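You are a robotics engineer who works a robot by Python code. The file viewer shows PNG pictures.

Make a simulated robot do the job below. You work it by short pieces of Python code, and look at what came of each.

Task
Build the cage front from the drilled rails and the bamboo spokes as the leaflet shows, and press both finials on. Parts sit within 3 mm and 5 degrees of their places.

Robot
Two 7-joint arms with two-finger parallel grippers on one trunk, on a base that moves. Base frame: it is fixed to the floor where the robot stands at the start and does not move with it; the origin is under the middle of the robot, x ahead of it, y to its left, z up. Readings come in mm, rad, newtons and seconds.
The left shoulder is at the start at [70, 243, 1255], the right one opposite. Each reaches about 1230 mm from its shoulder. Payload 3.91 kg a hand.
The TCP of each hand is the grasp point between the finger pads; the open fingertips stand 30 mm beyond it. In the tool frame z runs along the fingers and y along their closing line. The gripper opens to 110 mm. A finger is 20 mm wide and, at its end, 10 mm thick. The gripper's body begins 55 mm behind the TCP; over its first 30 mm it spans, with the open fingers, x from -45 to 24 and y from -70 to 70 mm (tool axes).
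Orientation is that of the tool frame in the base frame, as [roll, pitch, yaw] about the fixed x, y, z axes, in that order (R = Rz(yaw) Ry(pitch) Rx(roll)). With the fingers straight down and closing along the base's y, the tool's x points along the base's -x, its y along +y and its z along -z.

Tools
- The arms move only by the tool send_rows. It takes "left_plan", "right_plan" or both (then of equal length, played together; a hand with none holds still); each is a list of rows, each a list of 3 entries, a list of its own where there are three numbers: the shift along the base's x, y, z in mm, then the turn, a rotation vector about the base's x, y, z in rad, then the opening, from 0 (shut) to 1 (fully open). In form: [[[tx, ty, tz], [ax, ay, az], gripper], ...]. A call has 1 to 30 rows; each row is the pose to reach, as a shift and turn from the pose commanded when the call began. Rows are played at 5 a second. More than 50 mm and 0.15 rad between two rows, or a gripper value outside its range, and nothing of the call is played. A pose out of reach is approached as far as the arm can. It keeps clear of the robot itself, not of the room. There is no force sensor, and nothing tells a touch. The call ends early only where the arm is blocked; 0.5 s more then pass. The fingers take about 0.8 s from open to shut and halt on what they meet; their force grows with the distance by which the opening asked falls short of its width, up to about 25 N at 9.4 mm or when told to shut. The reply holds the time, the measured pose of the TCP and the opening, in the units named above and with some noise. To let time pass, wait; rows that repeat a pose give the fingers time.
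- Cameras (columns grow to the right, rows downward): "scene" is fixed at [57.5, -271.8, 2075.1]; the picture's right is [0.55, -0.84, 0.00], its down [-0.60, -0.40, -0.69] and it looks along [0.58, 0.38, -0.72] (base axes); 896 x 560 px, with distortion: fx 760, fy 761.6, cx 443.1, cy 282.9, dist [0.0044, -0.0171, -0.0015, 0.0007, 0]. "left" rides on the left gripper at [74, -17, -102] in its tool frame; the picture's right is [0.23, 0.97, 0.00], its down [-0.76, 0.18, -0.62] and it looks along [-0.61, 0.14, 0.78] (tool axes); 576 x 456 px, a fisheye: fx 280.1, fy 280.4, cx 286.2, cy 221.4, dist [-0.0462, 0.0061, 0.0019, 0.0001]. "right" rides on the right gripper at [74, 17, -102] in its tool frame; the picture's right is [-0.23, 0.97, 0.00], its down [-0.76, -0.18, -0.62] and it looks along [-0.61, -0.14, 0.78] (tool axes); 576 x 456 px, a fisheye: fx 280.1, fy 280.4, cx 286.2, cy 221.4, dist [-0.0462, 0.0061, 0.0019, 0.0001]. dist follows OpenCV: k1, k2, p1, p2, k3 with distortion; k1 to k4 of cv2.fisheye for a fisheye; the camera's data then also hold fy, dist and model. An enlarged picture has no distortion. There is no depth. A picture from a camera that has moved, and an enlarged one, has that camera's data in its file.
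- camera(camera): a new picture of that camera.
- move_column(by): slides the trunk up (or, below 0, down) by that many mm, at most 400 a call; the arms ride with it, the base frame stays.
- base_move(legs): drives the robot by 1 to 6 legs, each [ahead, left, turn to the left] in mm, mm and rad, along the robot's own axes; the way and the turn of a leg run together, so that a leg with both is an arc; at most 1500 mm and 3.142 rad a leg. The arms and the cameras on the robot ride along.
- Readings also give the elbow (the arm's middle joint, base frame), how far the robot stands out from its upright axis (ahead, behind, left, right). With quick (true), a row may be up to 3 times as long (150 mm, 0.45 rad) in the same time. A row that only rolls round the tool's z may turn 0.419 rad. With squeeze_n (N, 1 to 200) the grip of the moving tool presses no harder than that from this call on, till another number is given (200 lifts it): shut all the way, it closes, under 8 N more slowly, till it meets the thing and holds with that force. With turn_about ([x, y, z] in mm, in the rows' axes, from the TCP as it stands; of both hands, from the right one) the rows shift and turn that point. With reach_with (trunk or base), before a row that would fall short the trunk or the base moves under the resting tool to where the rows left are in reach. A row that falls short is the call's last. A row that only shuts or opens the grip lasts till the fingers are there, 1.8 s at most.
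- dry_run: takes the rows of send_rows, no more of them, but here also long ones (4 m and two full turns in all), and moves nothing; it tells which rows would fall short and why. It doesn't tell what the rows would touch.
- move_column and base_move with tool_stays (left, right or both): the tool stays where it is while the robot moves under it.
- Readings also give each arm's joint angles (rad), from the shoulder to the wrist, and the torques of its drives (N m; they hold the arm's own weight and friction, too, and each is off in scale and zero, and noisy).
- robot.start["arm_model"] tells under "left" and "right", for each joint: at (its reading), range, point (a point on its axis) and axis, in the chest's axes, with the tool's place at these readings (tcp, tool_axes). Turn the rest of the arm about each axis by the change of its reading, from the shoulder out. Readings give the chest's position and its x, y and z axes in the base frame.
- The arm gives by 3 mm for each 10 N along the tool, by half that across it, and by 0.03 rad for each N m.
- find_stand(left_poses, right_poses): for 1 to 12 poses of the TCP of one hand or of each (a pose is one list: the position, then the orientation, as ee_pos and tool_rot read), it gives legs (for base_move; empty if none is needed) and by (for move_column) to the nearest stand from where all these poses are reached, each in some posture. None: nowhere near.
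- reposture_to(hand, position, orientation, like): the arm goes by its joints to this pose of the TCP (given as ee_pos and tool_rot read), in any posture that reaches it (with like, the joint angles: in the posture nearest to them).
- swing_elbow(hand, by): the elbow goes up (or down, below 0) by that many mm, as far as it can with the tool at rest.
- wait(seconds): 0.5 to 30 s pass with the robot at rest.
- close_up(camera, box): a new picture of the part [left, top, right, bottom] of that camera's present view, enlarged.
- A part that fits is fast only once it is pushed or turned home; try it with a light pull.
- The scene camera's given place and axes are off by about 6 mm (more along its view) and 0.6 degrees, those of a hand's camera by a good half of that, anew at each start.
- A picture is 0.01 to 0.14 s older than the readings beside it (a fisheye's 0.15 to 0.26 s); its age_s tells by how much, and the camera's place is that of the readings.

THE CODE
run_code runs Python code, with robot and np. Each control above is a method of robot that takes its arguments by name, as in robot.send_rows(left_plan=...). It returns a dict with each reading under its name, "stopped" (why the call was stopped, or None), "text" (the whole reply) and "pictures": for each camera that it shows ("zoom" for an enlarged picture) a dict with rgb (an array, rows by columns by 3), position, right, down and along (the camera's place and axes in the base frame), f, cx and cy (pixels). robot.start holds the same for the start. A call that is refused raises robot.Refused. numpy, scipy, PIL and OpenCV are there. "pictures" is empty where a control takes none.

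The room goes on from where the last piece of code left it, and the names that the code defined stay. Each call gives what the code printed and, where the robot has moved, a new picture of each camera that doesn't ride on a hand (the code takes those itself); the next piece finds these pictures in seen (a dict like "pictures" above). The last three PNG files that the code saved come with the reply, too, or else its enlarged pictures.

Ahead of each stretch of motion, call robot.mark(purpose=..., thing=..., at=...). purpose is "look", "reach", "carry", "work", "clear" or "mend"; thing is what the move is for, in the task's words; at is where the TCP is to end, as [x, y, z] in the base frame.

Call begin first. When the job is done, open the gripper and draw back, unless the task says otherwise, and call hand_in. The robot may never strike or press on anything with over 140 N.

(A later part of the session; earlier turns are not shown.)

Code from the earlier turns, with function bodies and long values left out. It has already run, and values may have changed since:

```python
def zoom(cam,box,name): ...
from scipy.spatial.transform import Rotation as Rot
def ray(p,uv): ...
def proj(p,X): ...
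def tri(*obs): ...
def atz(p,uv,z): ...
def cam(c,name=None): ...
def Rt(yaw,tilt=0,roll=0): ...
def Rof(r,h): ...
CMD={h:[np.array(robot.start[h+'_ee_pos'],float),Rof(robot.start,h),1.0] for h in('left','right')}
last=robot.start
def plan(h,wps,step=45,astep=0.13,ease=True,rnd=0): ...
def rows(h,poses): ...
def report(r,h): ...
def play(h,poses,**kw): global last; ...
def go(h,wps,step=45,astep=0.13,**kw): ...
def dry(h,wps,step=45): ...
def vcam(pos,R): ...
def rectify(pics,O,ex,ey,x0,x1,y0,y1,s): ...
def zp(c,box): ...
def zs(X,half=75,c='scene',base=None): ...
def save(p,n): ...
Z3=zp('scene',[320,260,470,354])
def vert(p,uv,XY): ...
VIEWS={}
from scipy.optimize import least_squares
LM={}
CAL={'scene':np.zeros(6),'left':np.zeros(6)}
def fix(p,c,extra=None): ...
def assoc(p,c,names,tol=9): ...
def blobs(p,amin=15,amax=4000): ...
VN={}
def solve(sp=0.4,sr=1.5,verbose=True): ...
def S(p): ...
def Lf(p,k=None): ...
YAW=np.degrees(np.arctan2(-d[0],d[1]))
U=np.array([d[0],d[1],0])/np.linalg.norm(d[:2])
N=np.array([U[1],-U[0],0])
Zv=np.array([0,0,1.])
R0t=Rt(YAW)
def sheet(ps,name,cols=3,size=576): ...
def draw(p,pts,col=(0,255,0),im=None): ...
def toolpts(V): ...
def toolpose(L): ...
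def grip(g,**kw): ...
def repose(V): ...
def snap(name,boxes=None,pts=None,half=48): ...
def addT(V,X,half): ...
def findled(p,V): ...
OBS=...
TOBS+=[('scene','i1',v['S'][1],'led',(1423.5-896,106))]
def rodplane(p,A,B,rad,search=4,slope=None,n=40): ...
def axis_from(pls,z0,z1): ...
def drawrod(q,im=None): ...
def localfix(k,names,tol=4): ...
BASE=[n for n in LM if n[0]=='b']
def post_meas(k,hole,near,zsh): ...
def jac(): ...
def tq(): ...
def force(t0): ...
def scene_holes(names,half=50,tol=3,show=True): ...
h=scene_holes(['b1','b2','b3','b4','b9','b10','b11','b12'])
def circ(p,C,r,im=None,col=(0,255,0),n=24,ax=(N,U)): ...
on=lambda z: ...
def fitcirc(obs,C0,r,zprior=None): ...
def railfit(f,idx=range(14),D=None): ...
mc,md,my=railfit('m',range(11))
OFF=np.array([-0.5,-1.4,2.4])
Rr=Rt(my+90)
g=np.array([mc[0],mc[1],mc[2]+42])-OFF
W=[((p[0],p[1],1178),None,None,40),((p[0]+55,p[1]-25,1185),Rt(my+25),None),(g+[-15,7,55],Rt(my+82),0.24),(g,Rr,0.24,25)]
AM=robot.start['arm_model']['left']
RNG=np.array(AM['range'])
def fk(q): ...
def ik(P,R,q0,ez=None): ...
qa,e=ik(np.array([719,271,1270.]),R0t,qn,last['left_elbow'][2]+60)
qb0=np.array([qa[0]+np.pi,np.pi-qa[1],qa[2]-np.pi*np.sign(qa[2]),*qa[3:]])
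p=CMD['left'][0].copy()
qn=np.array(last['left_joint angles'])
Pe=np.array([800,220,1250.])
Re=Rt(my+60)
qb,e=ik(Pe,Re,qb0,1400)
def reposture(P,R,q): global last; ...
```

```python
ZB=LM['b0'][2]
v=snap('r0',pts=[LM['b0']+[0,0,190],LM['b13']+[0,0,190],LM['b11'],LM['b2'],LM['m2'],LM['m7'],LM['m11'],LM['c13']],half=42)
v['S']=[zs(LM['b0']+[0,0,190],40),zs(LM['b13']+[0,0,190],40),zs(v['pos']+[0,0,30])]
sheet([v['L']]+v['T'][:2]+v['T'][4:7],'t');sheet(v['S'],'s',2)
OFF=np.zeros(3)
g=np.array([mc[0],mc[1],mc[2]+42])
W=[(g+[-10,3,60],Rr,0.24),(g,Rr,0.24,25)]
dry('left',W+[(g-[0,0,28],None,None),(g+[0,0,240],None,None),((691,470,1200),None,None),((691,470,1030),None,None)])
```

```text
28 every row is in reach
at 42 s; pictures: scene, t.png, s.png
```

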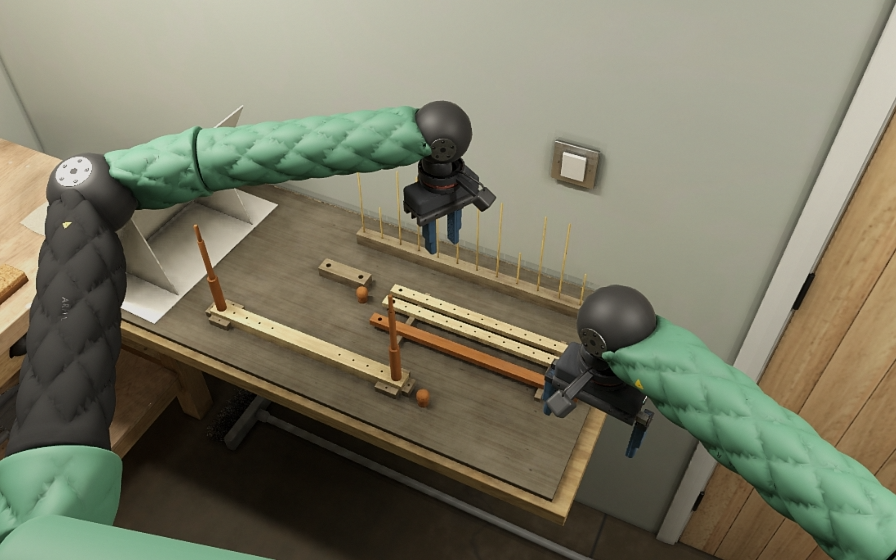

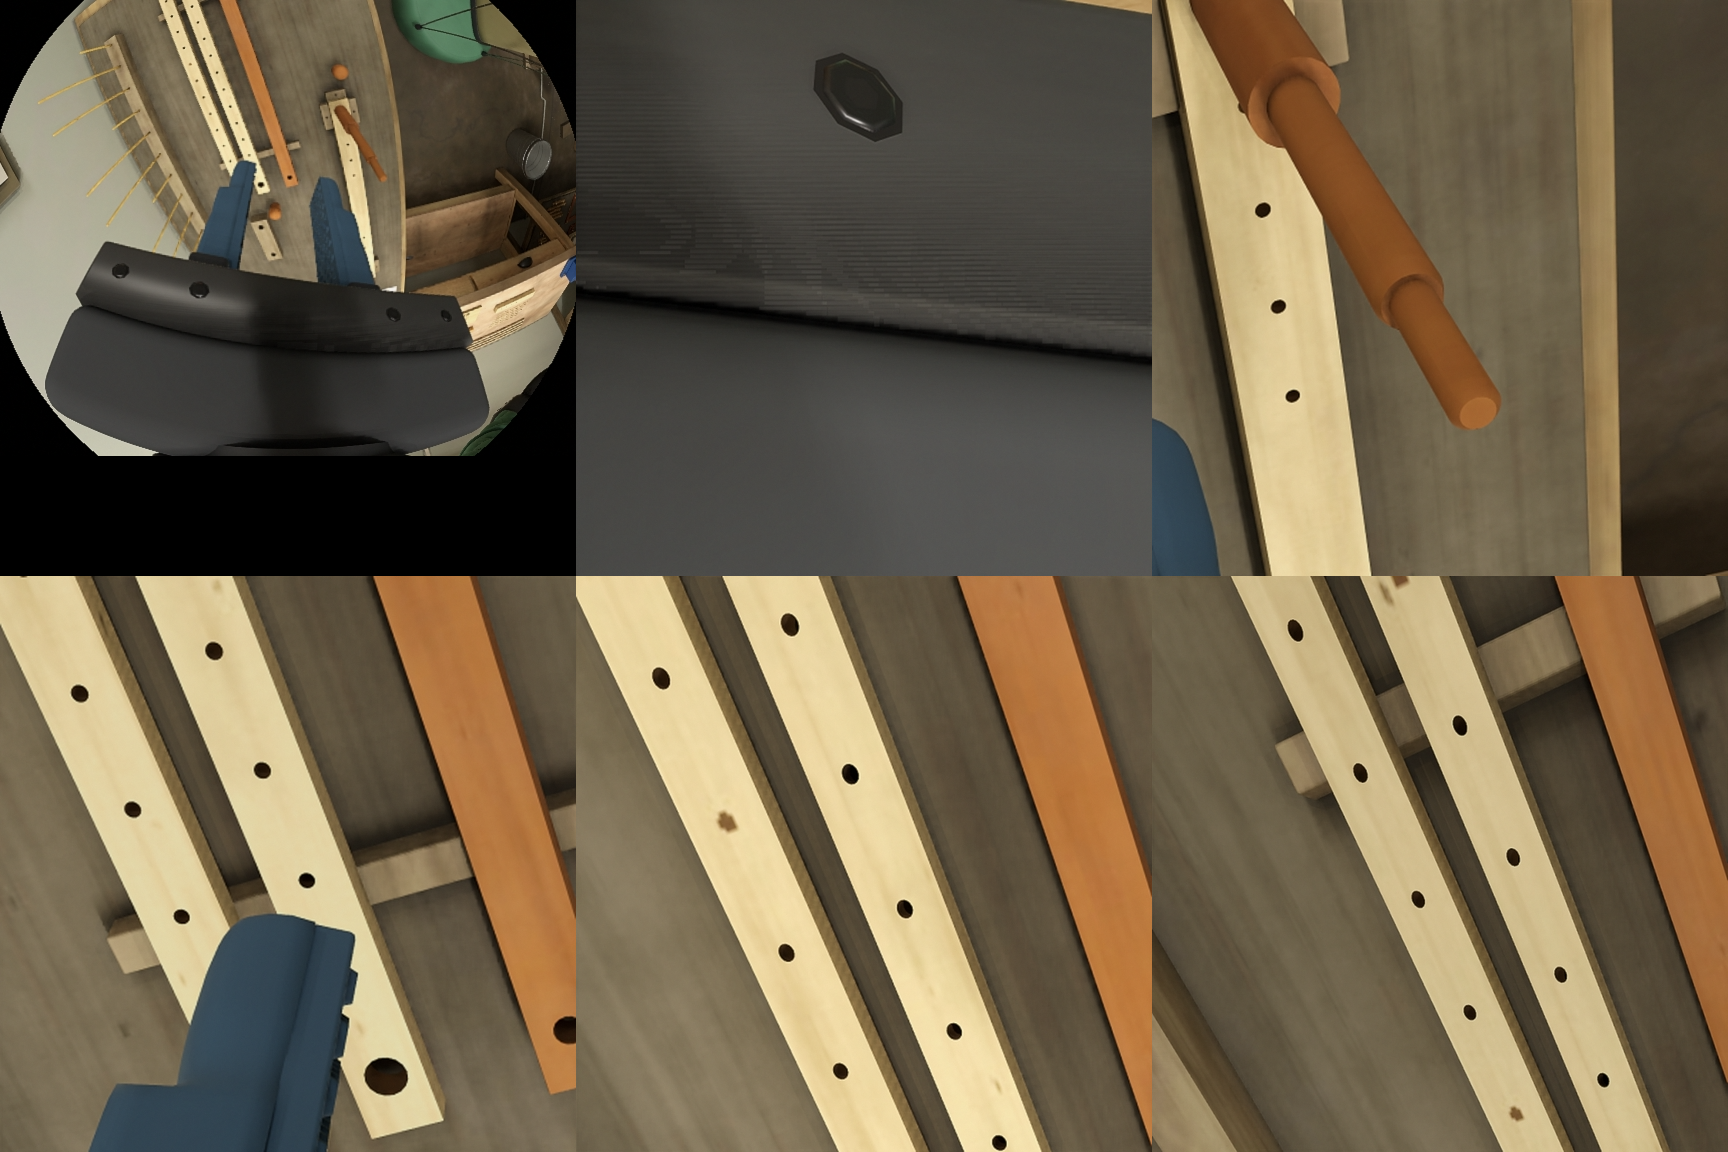

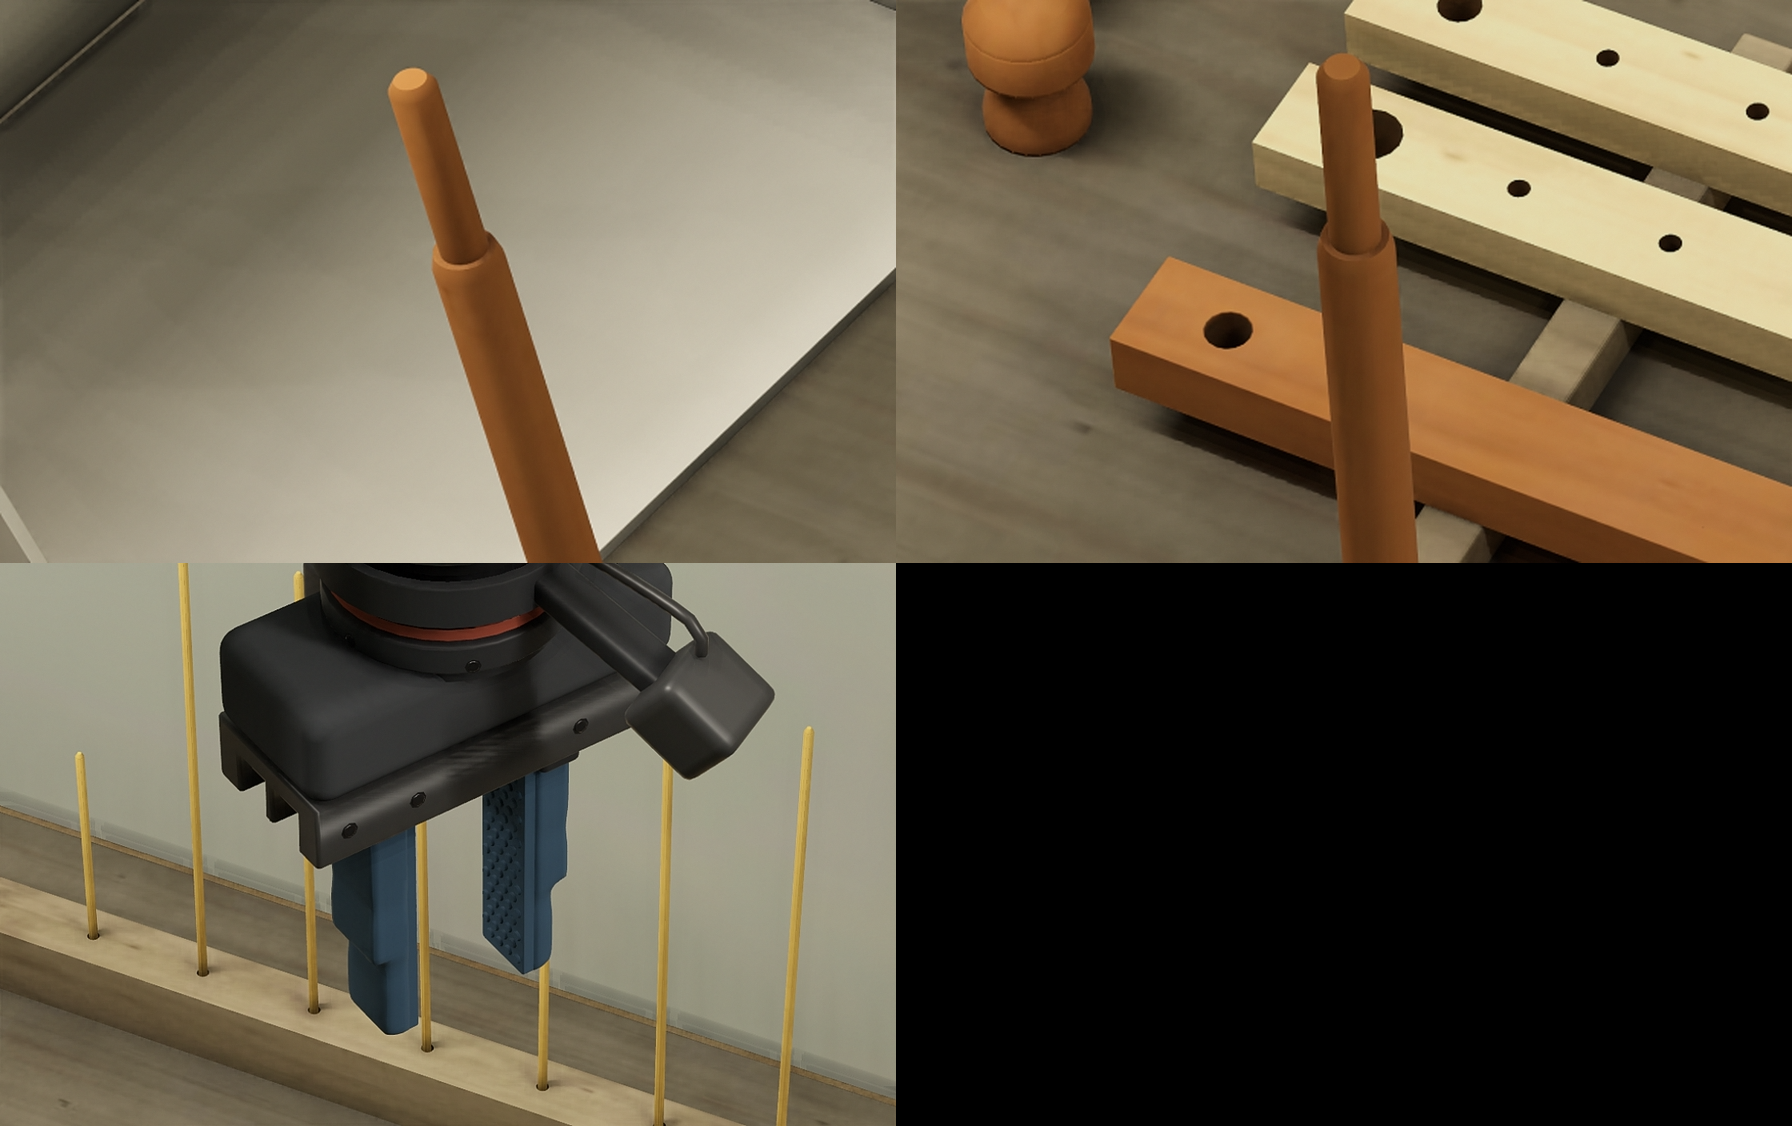

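```python
RAILS=[n for n in LM if n[0] in 'muc']
for p in v['T'][4:]: OBS+=[('left','r0',p,n,uv) for n,uv in assoc(p,'left',RAILS,5)]
TOBS+=[('scene','r0',v['S'][2],('f',1,-1),(524,973-563))]
bshift={n:LM[n].copy() for n in BASE}
old=dict(CAL);rr=solve(0.8,1.8)
ZB=LM['b0'][2];print(ZB)
h=scene_holes(['b1','b2','b3','b4','b9','b10','b11'])
for n in h: LM[n]=h[n]
bc,bd,by=railfit('b',[1,2,3,4,9,10,11]);print(bc,bd,by)
for i in range(14): LM['b%d'%i]=bc+bd*(i-6.5)
t13=tri((S(v['S'][1]),(1342-896,68)),(Lf(v['T'][1],'r0'),(1478-1152,411)));print('top13',t13,LM['b13'])
print('sh13',tri((S(v['S'][1]),(1356-896,237)),(Lf(v['T'][1],'r0'),(1412-1152,301))))
print('top0',atz(S(v['S'][0]),(411,79),t13[0][2]),LM['b0'])
mc,md,my=railfit('m',range(11));print(mc,my)
```

```text
CAL {'scene': array([-1.263,  4.534, -5.81 , -2.898,  0.373,  2.637]), 'left': array([ 0.192, -1.87 , -1.913,  6.085,  4.819, -4.374])} 
sd [1.961 2.682 2.473 1.982 1.323 1.16  0.277 0.533 0.881 1.828 1.414 1.433]
{'a': [-0.0, -0.0, 0.1, 2.9, 2.6, -3.3], 'g1': [-0.5, 0.2, -0.4, -0.4, 0.3, 0.0], 'i1': [0.1, 0.0, -0.5, -0.2, -0.6, 1.3], 'leaf': [-0.1, -0.3, -0.6, -0.0, -0.0, -0.0], 'r0': [0.3, 0.4, 0.6, -0.3, -0.8, 0.6], 'start': [0.4, -0.2, 0.8, -0.3, -1.3, -0.4]}
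{'fa': array([ 9.692,  1.074, 30.056]), 'led': array([  6.892, -56.737, -88.314])}
rms 0.07092069688264317 max 0.3051158561379574 tool [0.1 0.9 0.1 0.  0.4 0.  0.2 0.4 0.1 0.1 0.3 0.1 1.1 0.5 0.2]
b0 [664.49  668.794 918.865] [0.655 0.556 1.113]
b13 [717.763 269.994 918.818] [0.798 0.609 1.113]
m0 [870.219 388.85  916.806] [0.741 0.528 1.202]
u0 [905.674 393.726 916.783] [0.761 0.541 1.225]
c0 [816.571 381.187 918.601] [0.728 0.512 1.162]
u13 [958.805  -5.21  916.786] [1.155 1.193 1.23 ]
918.865277835723
{'b1': [-0.52, -0.26], 'b2': [-0.5, -0.26], 'b3': [-0.49, -0.25], 'b4': [-0.46, -0.26], 'b9': [-0.05, -0.21], 'b10': [0.0, -0.23], 'b11': [0.05, -0.2]}
[690.921 469.221 918.832] [  4.155 -30.679   0.   ] 7.7129364123656705
top13 (array([ 718.2,  269.8, 1144.1]), [0.1, 0.1]) [717.928 269.808 918.835]
sh13 (array([ 718.2,  269.7, 1106.2]), [0.2, 0.2])
top0 [ 664.6  668.8 1144.1] [663.913 668.634 918.829]
[896.921 189.368 916.787] 7.6184481335031515
at 42 s; pictures: 184_zoom.png, 185_zoom.png
```

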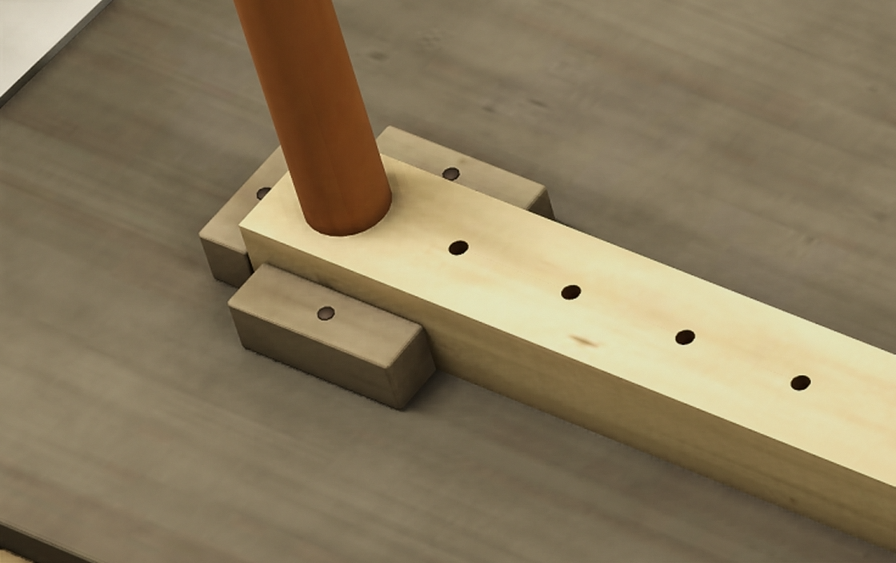

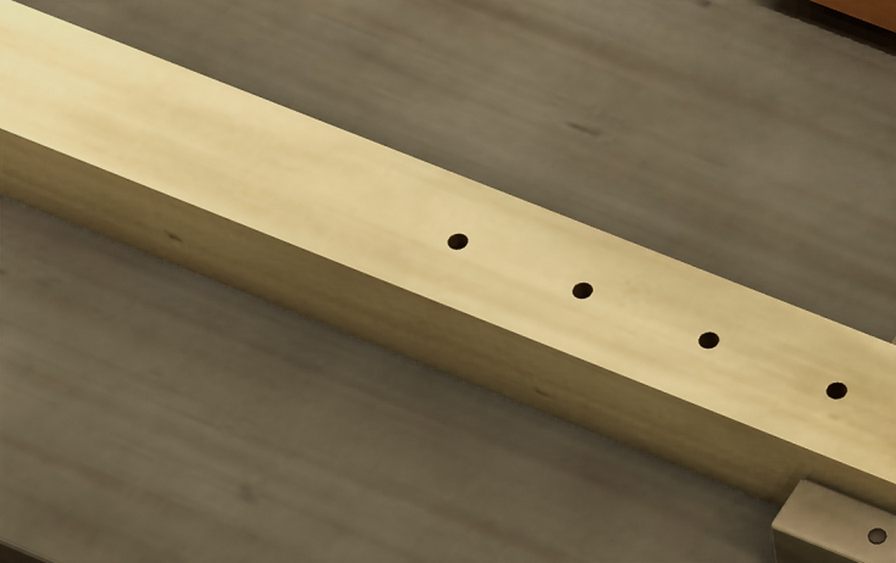

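```python
PT0=np.array([664.6,668.8,1144.1]);PT13=np.array([718.2,269.8,1144.1])
Rr=Rt(my+90);g=np.array([mc[0],mc[1],mc[2]+40])
go('left',[(g+[-8,3,60],Rr,0.235),(g,Rr,0.235,25)]);print(last['left_elbow'])
v=snap('gm',pts=[mc,LM['m8'],LM['u7']+[2,-25,0],LM['m9']],half=48);localfix('gm',RAILS)
tp=v['pos']+VN['gm'][:3];print('tcp-rail centre in N,U,z',(tp-mc)@np.array([N,U,Zv]).T, 'yaw err',Rot.from_matrix(Rot.from_rotvec(VN['gm'][3:]/1000).as_matrix()@v['R']@Rr.T).as_rotvec()*1000)
v['S']=[zs(mc+[0,0,20],50)]
q=addT(v,LM['u7']+md,16)
sheet([v['L'],v['T'][0],v['T'][1],q],'t',2);save(v['S'][0],'s')
```

```text
left t 45.2 pos [897.3, 188.6, 956.0] err [ 0.379 -0.768 -0.787] rot err mrad [ 1. -2.  2.] w 26.0 stopped None
[531.9, 523.1, 1267.5]
  view gm ['m6', 'm7', 'm8', 'm9'] [-2.1  0.4  1.5  0.2  0.3 -0. ] res 0.07
tcp-rail centre in N,U,z [-1.752 -0.144 40.676] yaw err [ 1.138 -2.574  0.976]
at 45 s; pictures: scene, t.png, s.png
```

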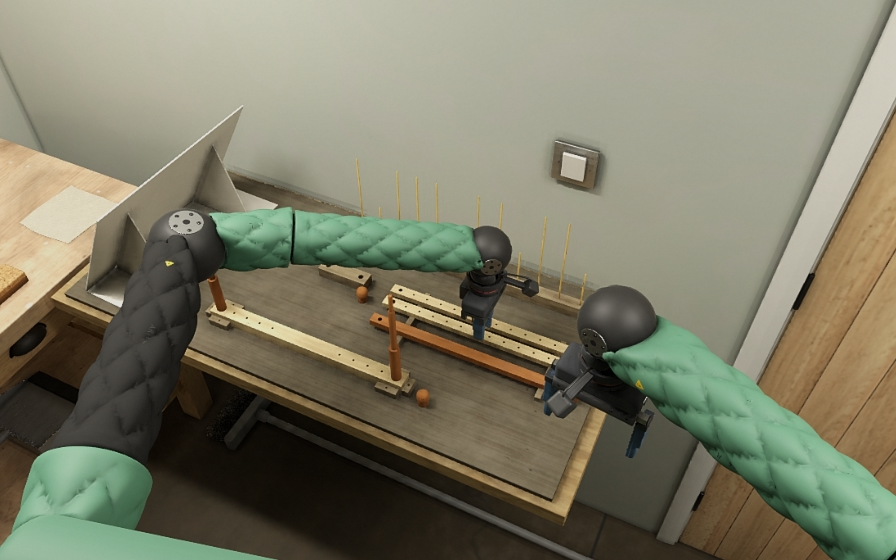

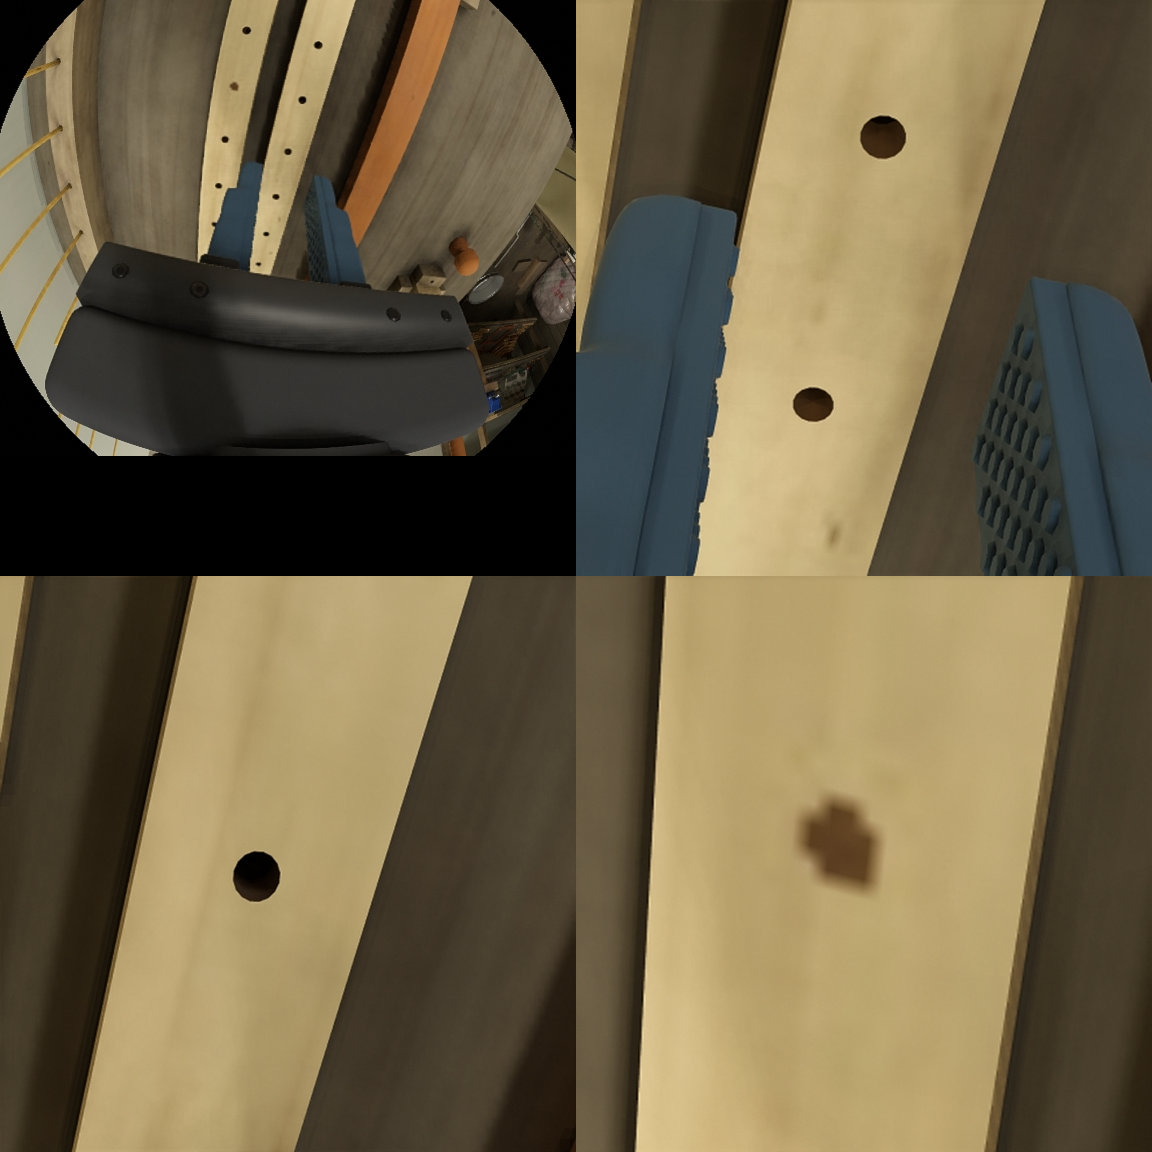

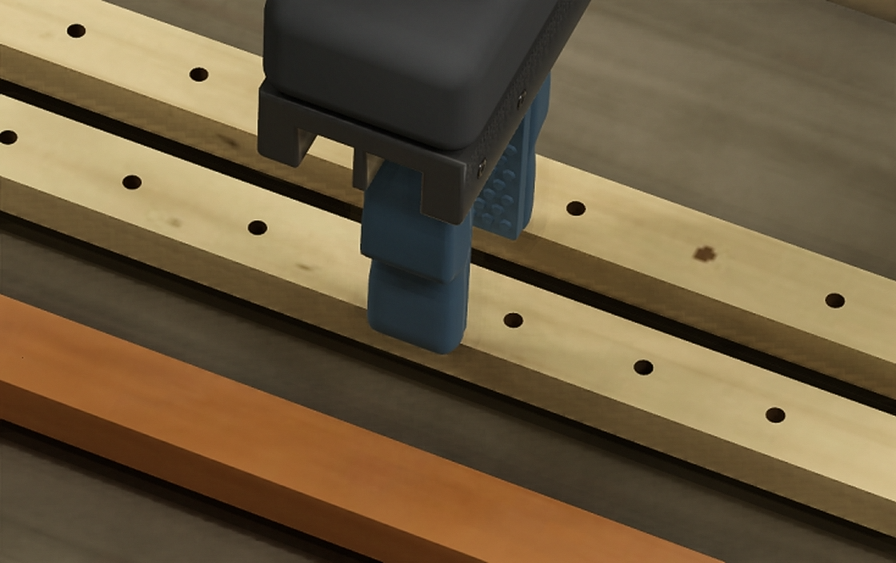

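```python
def segdist(X,A,B):
    X,A,B=map(np.array,(X,A,B));t=np.clip((X-A)@(B-A)/((B-A)@(B-A)),0,1);return np.linalg.norm(X-A-t*(B-A))
def clearance():
    w=CMD['left'][0]-190*CMD['left'][1][:,2];e=last['left_elbow']
    d=[round(segdist(PT0+(PT13-PT0)*s,e,w)) for s in np.linspace(0,1,9)];print('  elbow',e,'forearm axis to frame top',min(d));return min(d)
clearance()
last=robot.swing_elbow(hand='left',by=90);report(last,'left');clearance();print(last['left_joint angles'])
v=snap('gm2',pts=[mc,LM['m8'],LM['u7'],LM['u9']],half=48);localfix('gm2',RAILS)
tp=v['pos']+VN['gm2'][:3];print('tcp-rail centre in N,U,z',(tp-mc)@np.array([N,U,Zv]).T, 'yaw err',Rot.from_matrix(Rot.from_rotvec(VN['gm2'][3:]/1000).as_matrix()@v['R']@Rr.T).as_rotvec()*1000)
save(v['T'][0],'t')
```

```text
elbow [531.9, 523.1, 1267.5] forearm axis to frame top 63
left t 46.6 pos [897.2, 190.0, 956.7] err [ 0.279  0.632 -0.087] rot err mrad [ 1. -2.  2.] w 26.0 stopped None
  elbow [542.5, 491.6, 1357.4] forearm axis to frame top 97
[1.827, 0.536, -2.18, 1.466, 1.854, -1.127, 2.506]
  view gm2 ['m6', 'm7', 'm8', 'u7', 'u9'] [-1.2  0.   0.9 -0.   0.2 -0.3] res 0.05
tcp-rail centre in N,U,z [-0.787  0.76  40.807] yaw err [ 1.658 -2.371  0.979]
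at 47 s; pictures: scene, t.png
```

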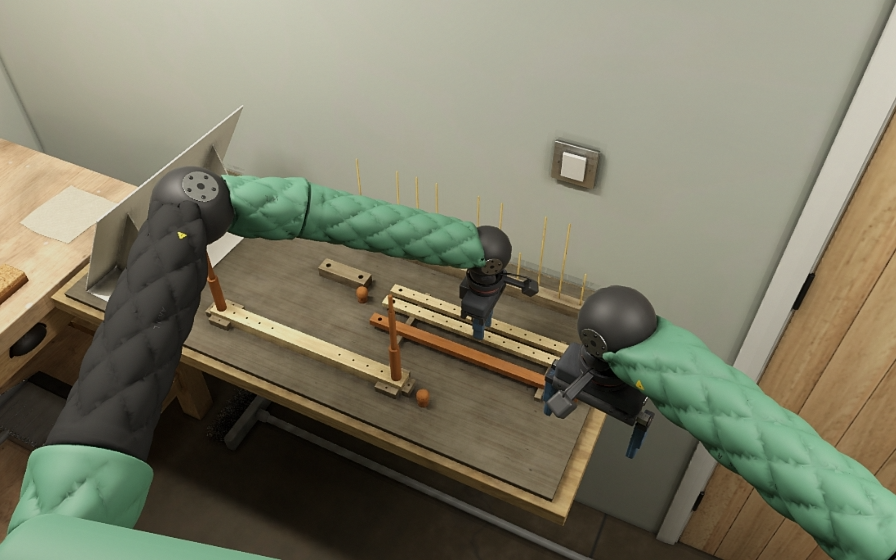

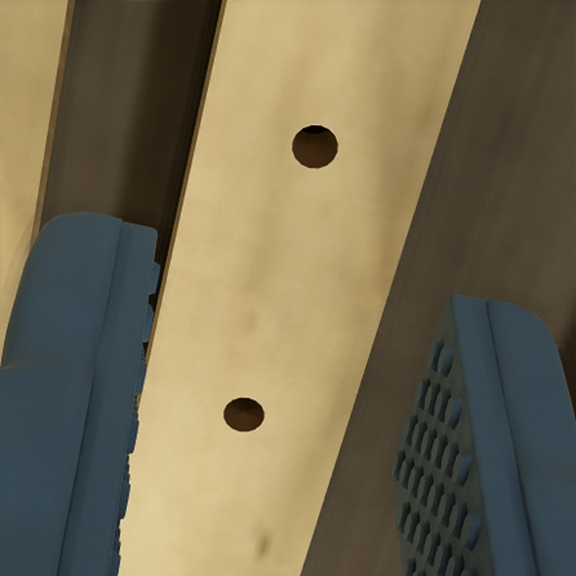

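```python
t0=tq();p=CMD['left'][0].copy();d=N*0.6-U*0.6
go('left',[(p+d+[0,0,-6],None,None,8),(p+d+[0,0,-23.5],None,None,10)]);force(t0);clearance()
v=snap('gm3',pts=[mc,LM['m8'],LM['u7'],LM['u9']],half=48);localfix('gm3',RAILS)
tp=v['pos']+VN['gm3'][:3];print('tcp-rail centre in N,U,z',(tp-mc)@np.array([N,U,Zv]).T)
sheet([v['T'][0],zs(mc+[0,0,10],40)],'t')
```

```text
left t 47.9 pos [898.9, 190.4, 934.9] err [1.304 1.546 1.613] rot err mrad [ 1. -2.  2.] w 26.0 stopped None
  dtorque [ 0.92 -0.63 -0.48  0.14  0.04  0.17 -0.01] hand pushes with ~ [ 0.4 -0.5 -0.5]
  elbow [547.7, 486.7, 1350.3] forearm axis to frame top 84
  view gm3 ['m6', 'm7', 'm8', 'u7', 'u9'] [-1.4 -0.7  0.6  0.1  0.1 -0.6] res 0.09
tcp-rail centre in N,U,z [ 0.641  0.282 18.711]
at 48 s; pictures: scene, t.png
```

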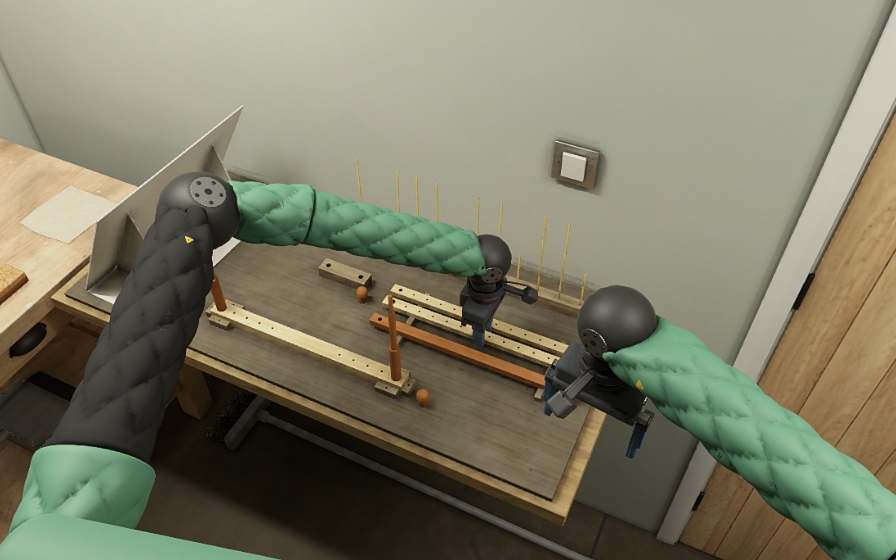

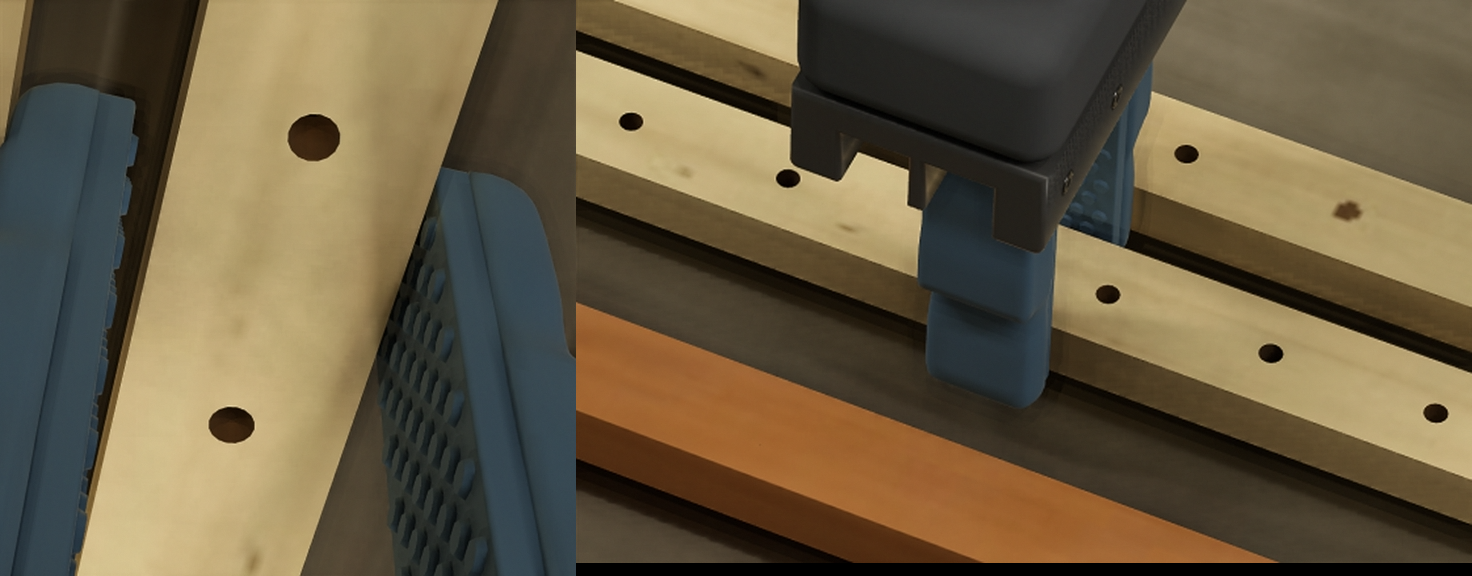

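```python
p=CMD['left'][0].copy()
pc=(PT0+PT13)/2;dd=PT0-PT13;pyaw=np.degrees(np.arctan2(-dd[0],dd[1]));print(pc,pyaw)
Rp=Rt(pyaw+90);tgt=pc+[0,0,5+12+18.7]
W=[(p+[0,0,35],None,None,20),(p+[-30,90,150],None,None),((790,420,1205),Rp,None),(tgt+[15,-5,22],None,None),(tgt,None,None,18)]
CMD['left'][2]=0.235
d=robot.dry_run(left_plan=rows('left',plan('left',W)));print(d['text'])
assert 'every row' in d['text']
grip(0.0)
robot.mark(purpose='carry',thing='middle rail',at=[691,469,1037])
go('left',W);clearance();print(last['left_joint angles'])
v=snap('hm',pts=[pc+[0,0,17],pc-U*50+[0,0,17],LM['b9'],LM['b4']],half=48)
v['S']=[zs(PT0+[0,0,0],40),zs(PT13,40),zs(pc-U*60,60),zs(pc+U*90,60)]
sheet([v['L']]+v['T'][:2],'t');sheet(v['S'],'s',2)
```

```text
[ 691.4  469.3 1144.1] 7.6510720094649
every row is in reach
left t 48.5 pos [898.8, 190.3, 934.9] err [1.204 1.446 1.613] rot err mrad [ 1. -0.  2.] w 21.4 stopped None
left t 52.6 pos [693.1, 470.2, 1179.2] err [ 1.7  0.9 -0.6] rot err mrad [ 1. -0.  1.] w 21.3 stopped None
  elbow [259.1, 734.5, 1378.7] forearm axis to frame top 226
[2.25, 1.197, -2.159, 1.909, 1.799, -1.541, 2.342]
at 53 s; pictures: scene, t.png, s.png
```

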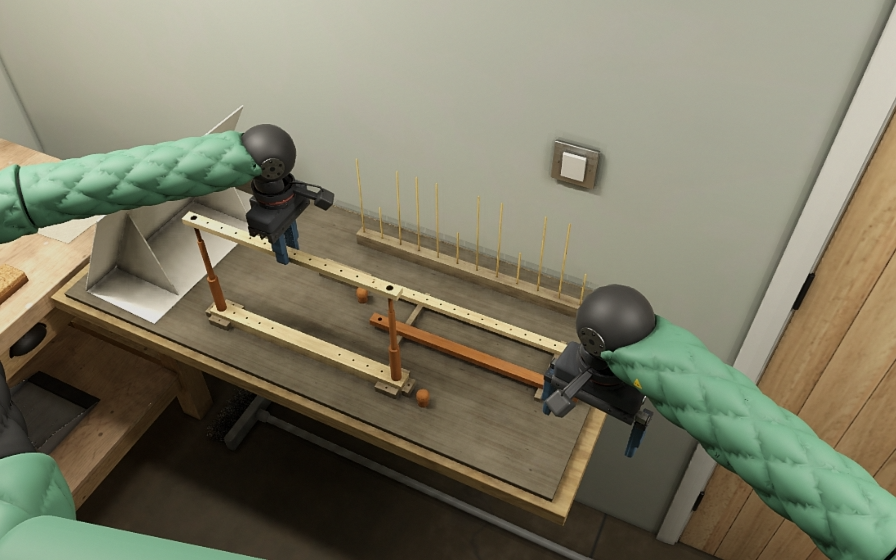

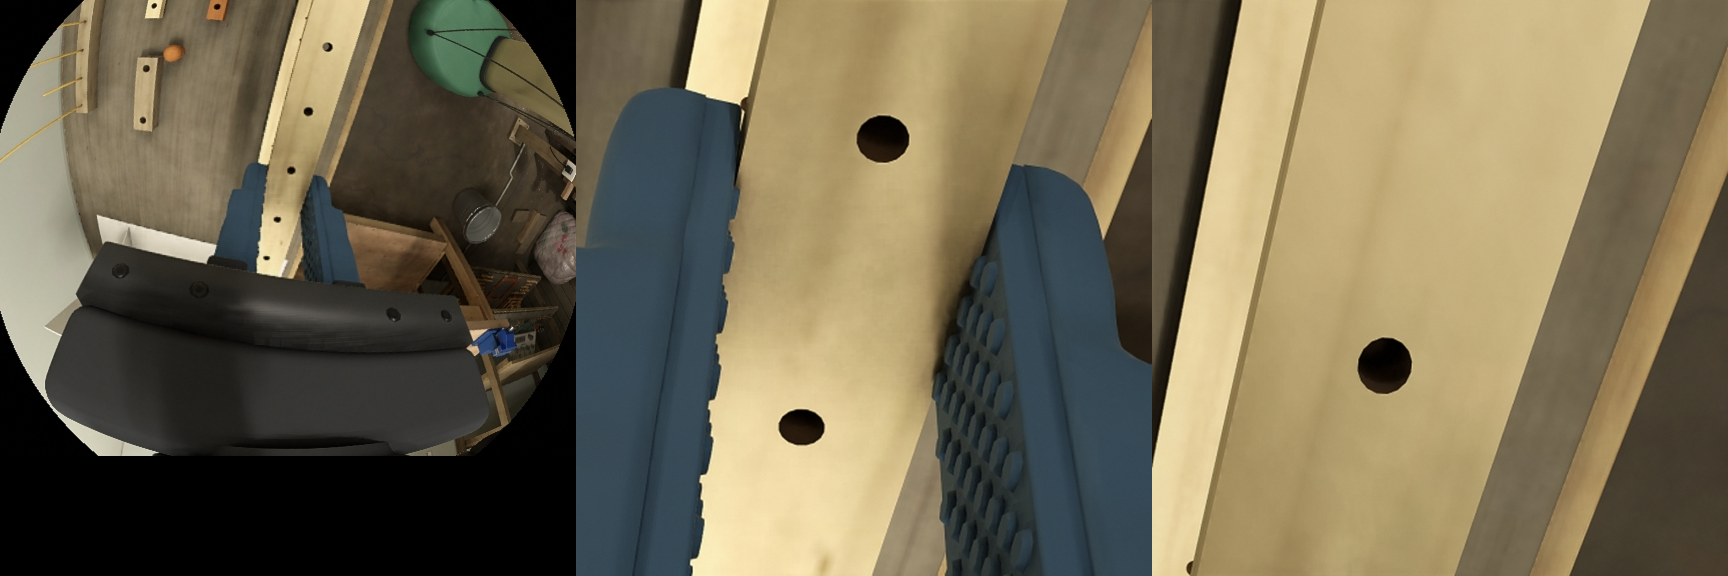

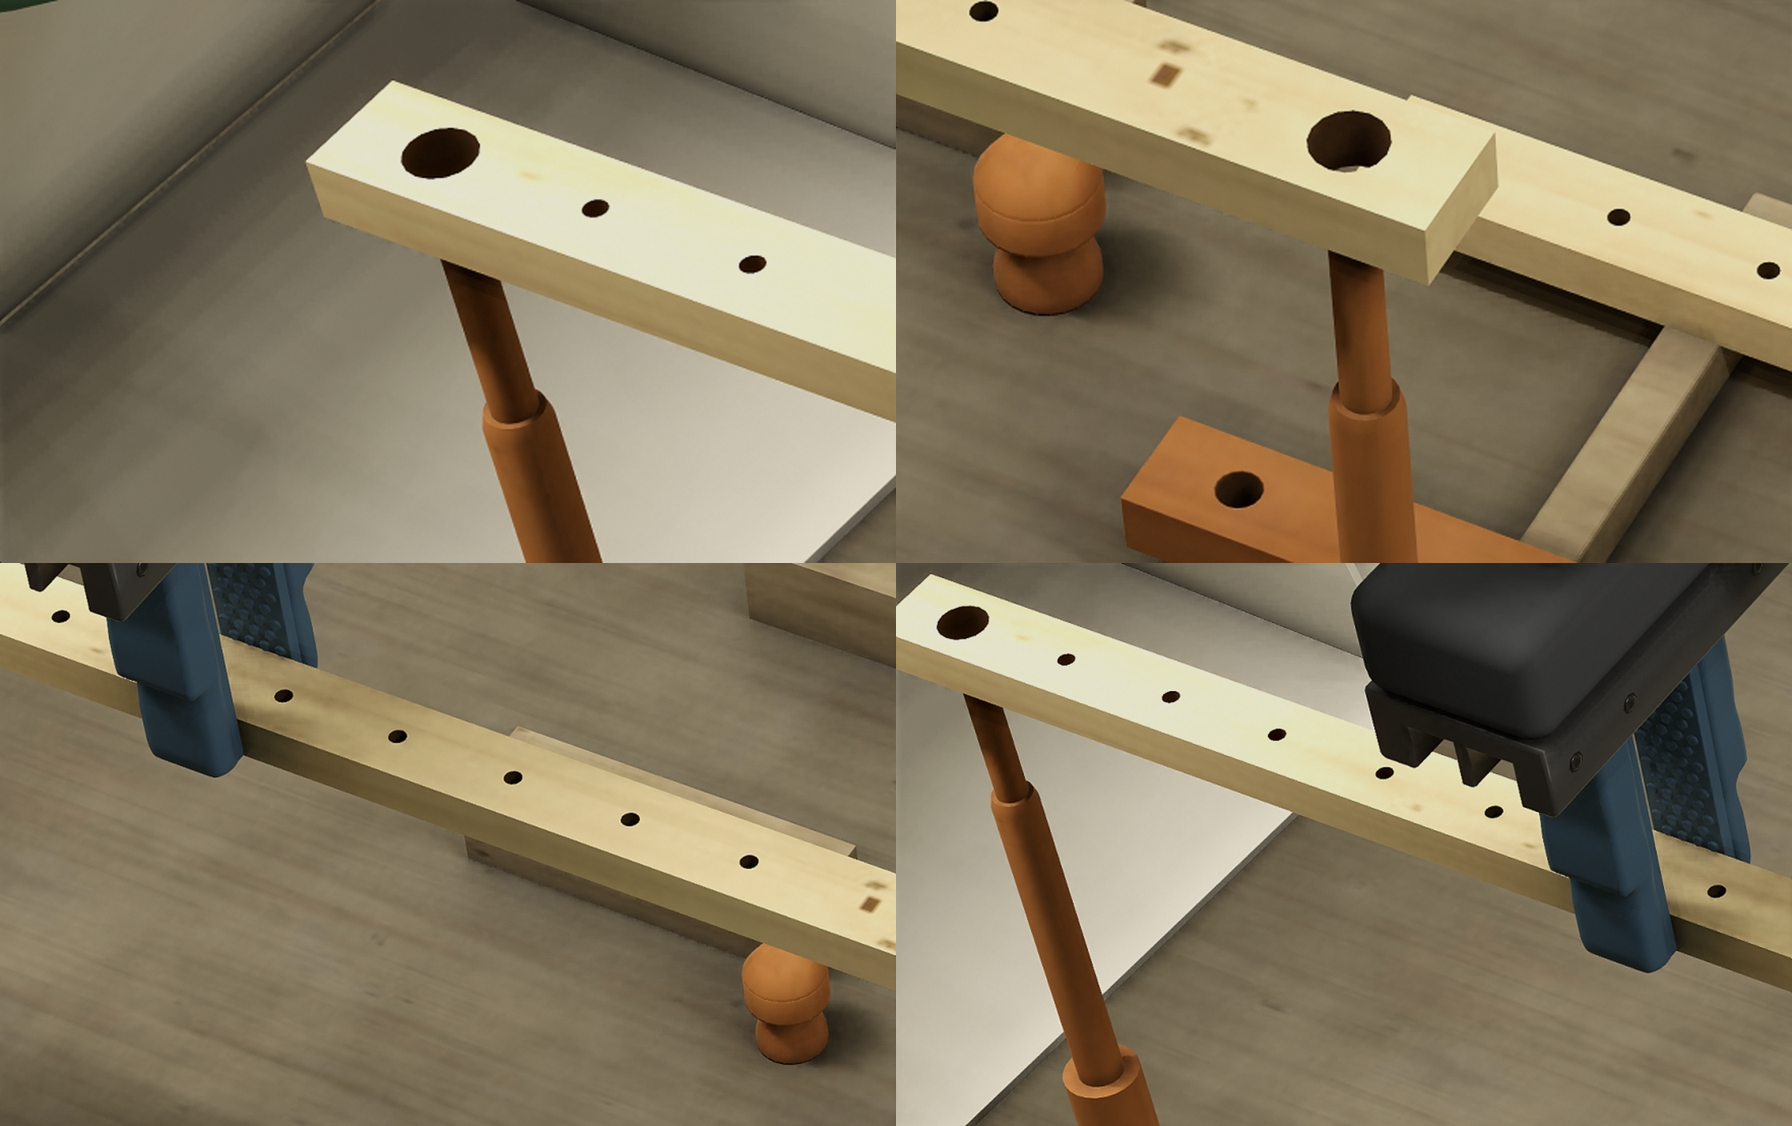

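```python
PITCH=np.linalg.norm(md);print(PITCH,np.linalg.norm(bd))
def railpose(k,c0,yaw0,sp=0.8,sr=2.0,skip=()):
    V=VIEWS[k]
    def pts(x):
        d=np.array([np.sin(x[3]/1000),-np.cos(x[3]/1000),x[4]/1000]);d/=np.linalg.norm(d)
        return x[:3]+np.outer(np.arange(14)-6.5,d)*PITCH
    x0=np.array([*c0,np.radians(yaw0)*1000,0,0,0,0,0,0,0.]);P_=pts(x0);ob=[]
    for c,ps in(('scene',V['S']),('left',V['T'])):
        for p in ps:
            q=fix(p,c);hh,ww=p['rgb'].shape[:2]
            for b in blobs(p,amin=25,amax=6000):
                if min(b[0],b[1],ww-b[0],hh-b[1])<b[2]/2+4: continue
                o,d=ray(q,b[:2]);ds=np.linalg.norm(np.cross(P_-o,d),axis=1);i=ds.argmin()
                dia=b[2]/p['f']*((P_[i]-q['position'])@q['along'])
                if ds[i]<5 and i not in skip and ((i in(0,13) and dia>7) or (0<i<13 and 3.8<dia<5.5)): ob.append((c,p,i,b[:2]))
    def res(x):
        P_=pts(x);r=[]
        for c,p,i,uv in ob:
            o,d=ray(S(p) if c=='scene' else fix(p,'left',(V['pos'],x[5:])),uv);r+=list(np.cross(P_[i]-o,d)/(0.06 if 0<i<13 else 0.15))
        return np.concatenate([r,x[5:]/np.array([sp]*3+[sr]*3),[x[4]/8]])
    s=least_squares(res,x0,loss='soft_l1',f_scale=2);P_=pts(s.x);sd=np.sqrt(np.diag(np.linalg.inv(s.jac.T@s.jac)))
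    print([(c[0],int(i)) for c,p,i,uv in ob]);print('x',s.x.round(2),'sd',sd[:5].round(2),'maxres',np.abs(s.fun[:-7]).max().round(1))
    B=np.array([N,U,Zv]).T
    print('hole0-post (N,U,z)',((P_[0]-PT0)@B).round(2),'hole13-post',((P_[13]-PT13)@B).round(2))
    return P_
P_=railpose('hm',pc+[0,0,17],pyaw)
```

```text
30.965240892950302 30.959005187114634
[('s', 0), ('s', 1), ('s', 2), ('s', 13), ('s', 5), ('s', 7), ('s', 8), ('s', 9), ('s', 10), ('s', 11), ('s', 0), ('s', 1), ('s', 2), ('s', 3), ('s', 4), ('s', 5), ('s', 7), ('l', 6), ('l', 7), ('l', 8), ('l', 9), ('l', 7), ('l', 8)]
x [ 692.78  470.02 1161.16  133.1     0.19   -0.57   -0.13    0.28    0.8     0.17    0.64] sd [0.34 0.39 0.49 0.59 0.72] maxres 0.5
hole0-post (N,U,z) [ 1.56  0.51 17.02] hole13-post [ 1.38  0.55 17.09]
at 53 s; pictures: none, as the robot has not moved
```

```python
t0=tq();p=CMD['left'][0].copy();d=-1.47*N-0.53*U
robot.mark(purpose='work',thing='middle rail',at=[691,469,1037])
go('left',[(p+d+[0,0,-3],None,None,4),(p+d+[0,0,-39],None,None,12)]);force(t0)
def railview(k,ztop):
    c=pc*[1,1,0]+[0,0,ztop]
    v=snap(k,pts=[c,c-U*50,c-U*75],half=48)
    v['S']=[zs(c+U*190,40),zs(c-U*190,40),zs(c-U*70,60),zs(c+U*110,60)]
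    sheet(v['S'][:2],'s',2);return c
c=railview('hm2',1122);P_=railpose('hm2',c,pyaw,skip=(0,13))
```

```text
left t 54.4 pos [690.9, 470.4, 1140.6] err [ 0.885  1.823 -0.2  ] rot err mrad [ 1. -0.  1.] w 21.3 stopped None
  dtorque [ 0.07  2.8   0.47  0.53  0.14 -0.02 -0.08] hand pushes with ~ [-0.8 -0.2  0.6]
[('s', 1), ('s', 2), ('s', 3), ('s', 11), ('s', 5), ('s', 7), ('s', 8), ('s', 9), ('s', 10), ('s', 11), ('s', 1), ('s', 2), ('s', 3), ('s', 5), ('l', 6), ('l', 7), ('l', 8), ('l', 9)]
x [ 690.66  470.07 1122.49  133.44    0.15   -0.47   -0.26    0.14    0.28    0.09    0.55] sd [0.34 0.39 0.5  0.59 0.77] maxres 0.6
hole0-post (N,U,z) [ -0.61   0.84 -21.64] hole13-post [ -0.65   0.88 -21.58]
at 54 s; pictures: scene, s.png
```

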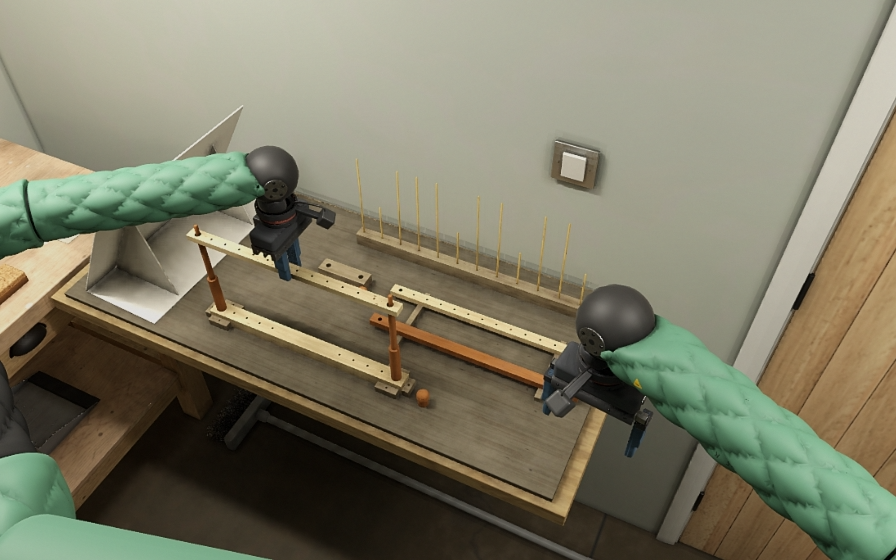

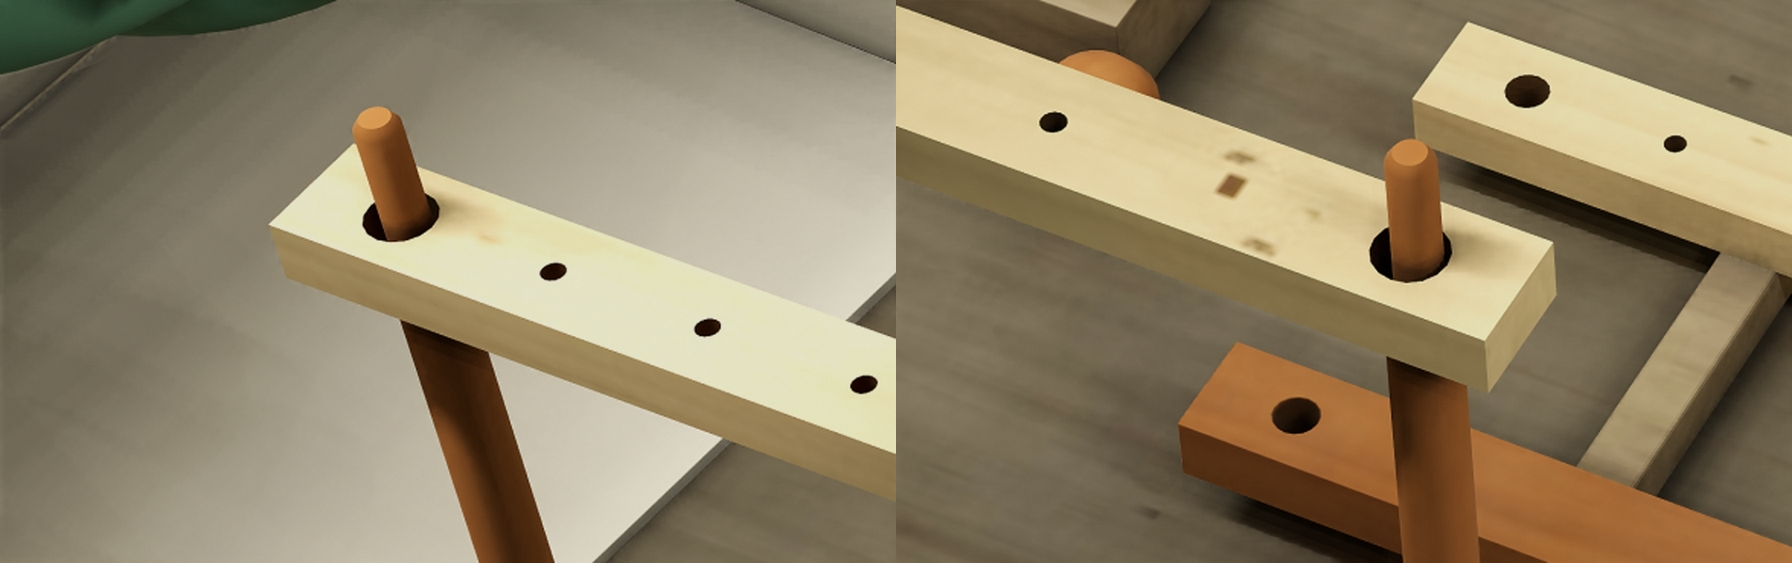

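```python
p=CMD['left'][0].copy();d=0.45*N-0.8*U
go('left',[(p+d+[0,0,-2],None,None,3),(p+d+[0,0,-17],None,None,6)]);F=force(t0)
e=np.array(last['left_ee_pos'])-CMD['left'][0]
if e[2]<3.5:
    p=CMD['left'][0].copy();t1=tq()
    go('left',[(p+[-0.2,0,-80],None,None,18),(p+[-0.2,0,-90],None,None,6)]);force(t1);clearance()
    c=railview('hm3',1017.5);P_=railpose('hm3',c,pyaw,skip=(0,13))
```

```text
left t 55.8 pos [690.3, 467.2, 1123.5] err [-0.268 -0.645 -0.3  ] rot err mrad [ 1. -0.  1.] w 21.3 stopped None
  dtorque [-0.2   3.18 -0.09  1.08  0.01  0.02 -0.03] hand pushes with ~ [-0.5 -0.1 -0.5]
left t 57.9 pos [688.6, 468.2, 1036.7] err [-1.768  0.355  2.9  ] rot err mrad [ 3. -2. -1.] w 21.3 stopped None
  dtorque [-5.13  6.09 -4.25  1.89  0.56 -0.12 -0.09] hand pushes with ~ [-2.7 -1.  -7.8]
  elbow [270.2, 741.7, 1319.5] forearm axis to frame top 80
[('s', 1), ('s', 2), ('s', 3), ('s', 11), ('s', 7), ('s', 8), ('s', 9), ('s', 10), ('s', 11), ('s', 12), ('s', 1), ('s', 2), ('s', 3), ('s', 7), ('l', 6), ('l', 7), ('l', 8)]
x [ 689.36  468.35 1019.09  132.44    0.75    0.44    0.19    0.67    0.14   -0.03    0.07] sd [0.35 0.39 0.57 0.61 0.88] maxres 1.6
hole0-post (N,U,z) [  -1.92   -0.69 -125.17] hole13-post [  -2.37   -0.65 -124.86]
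at 58 s; pictures: scene, s.png
```

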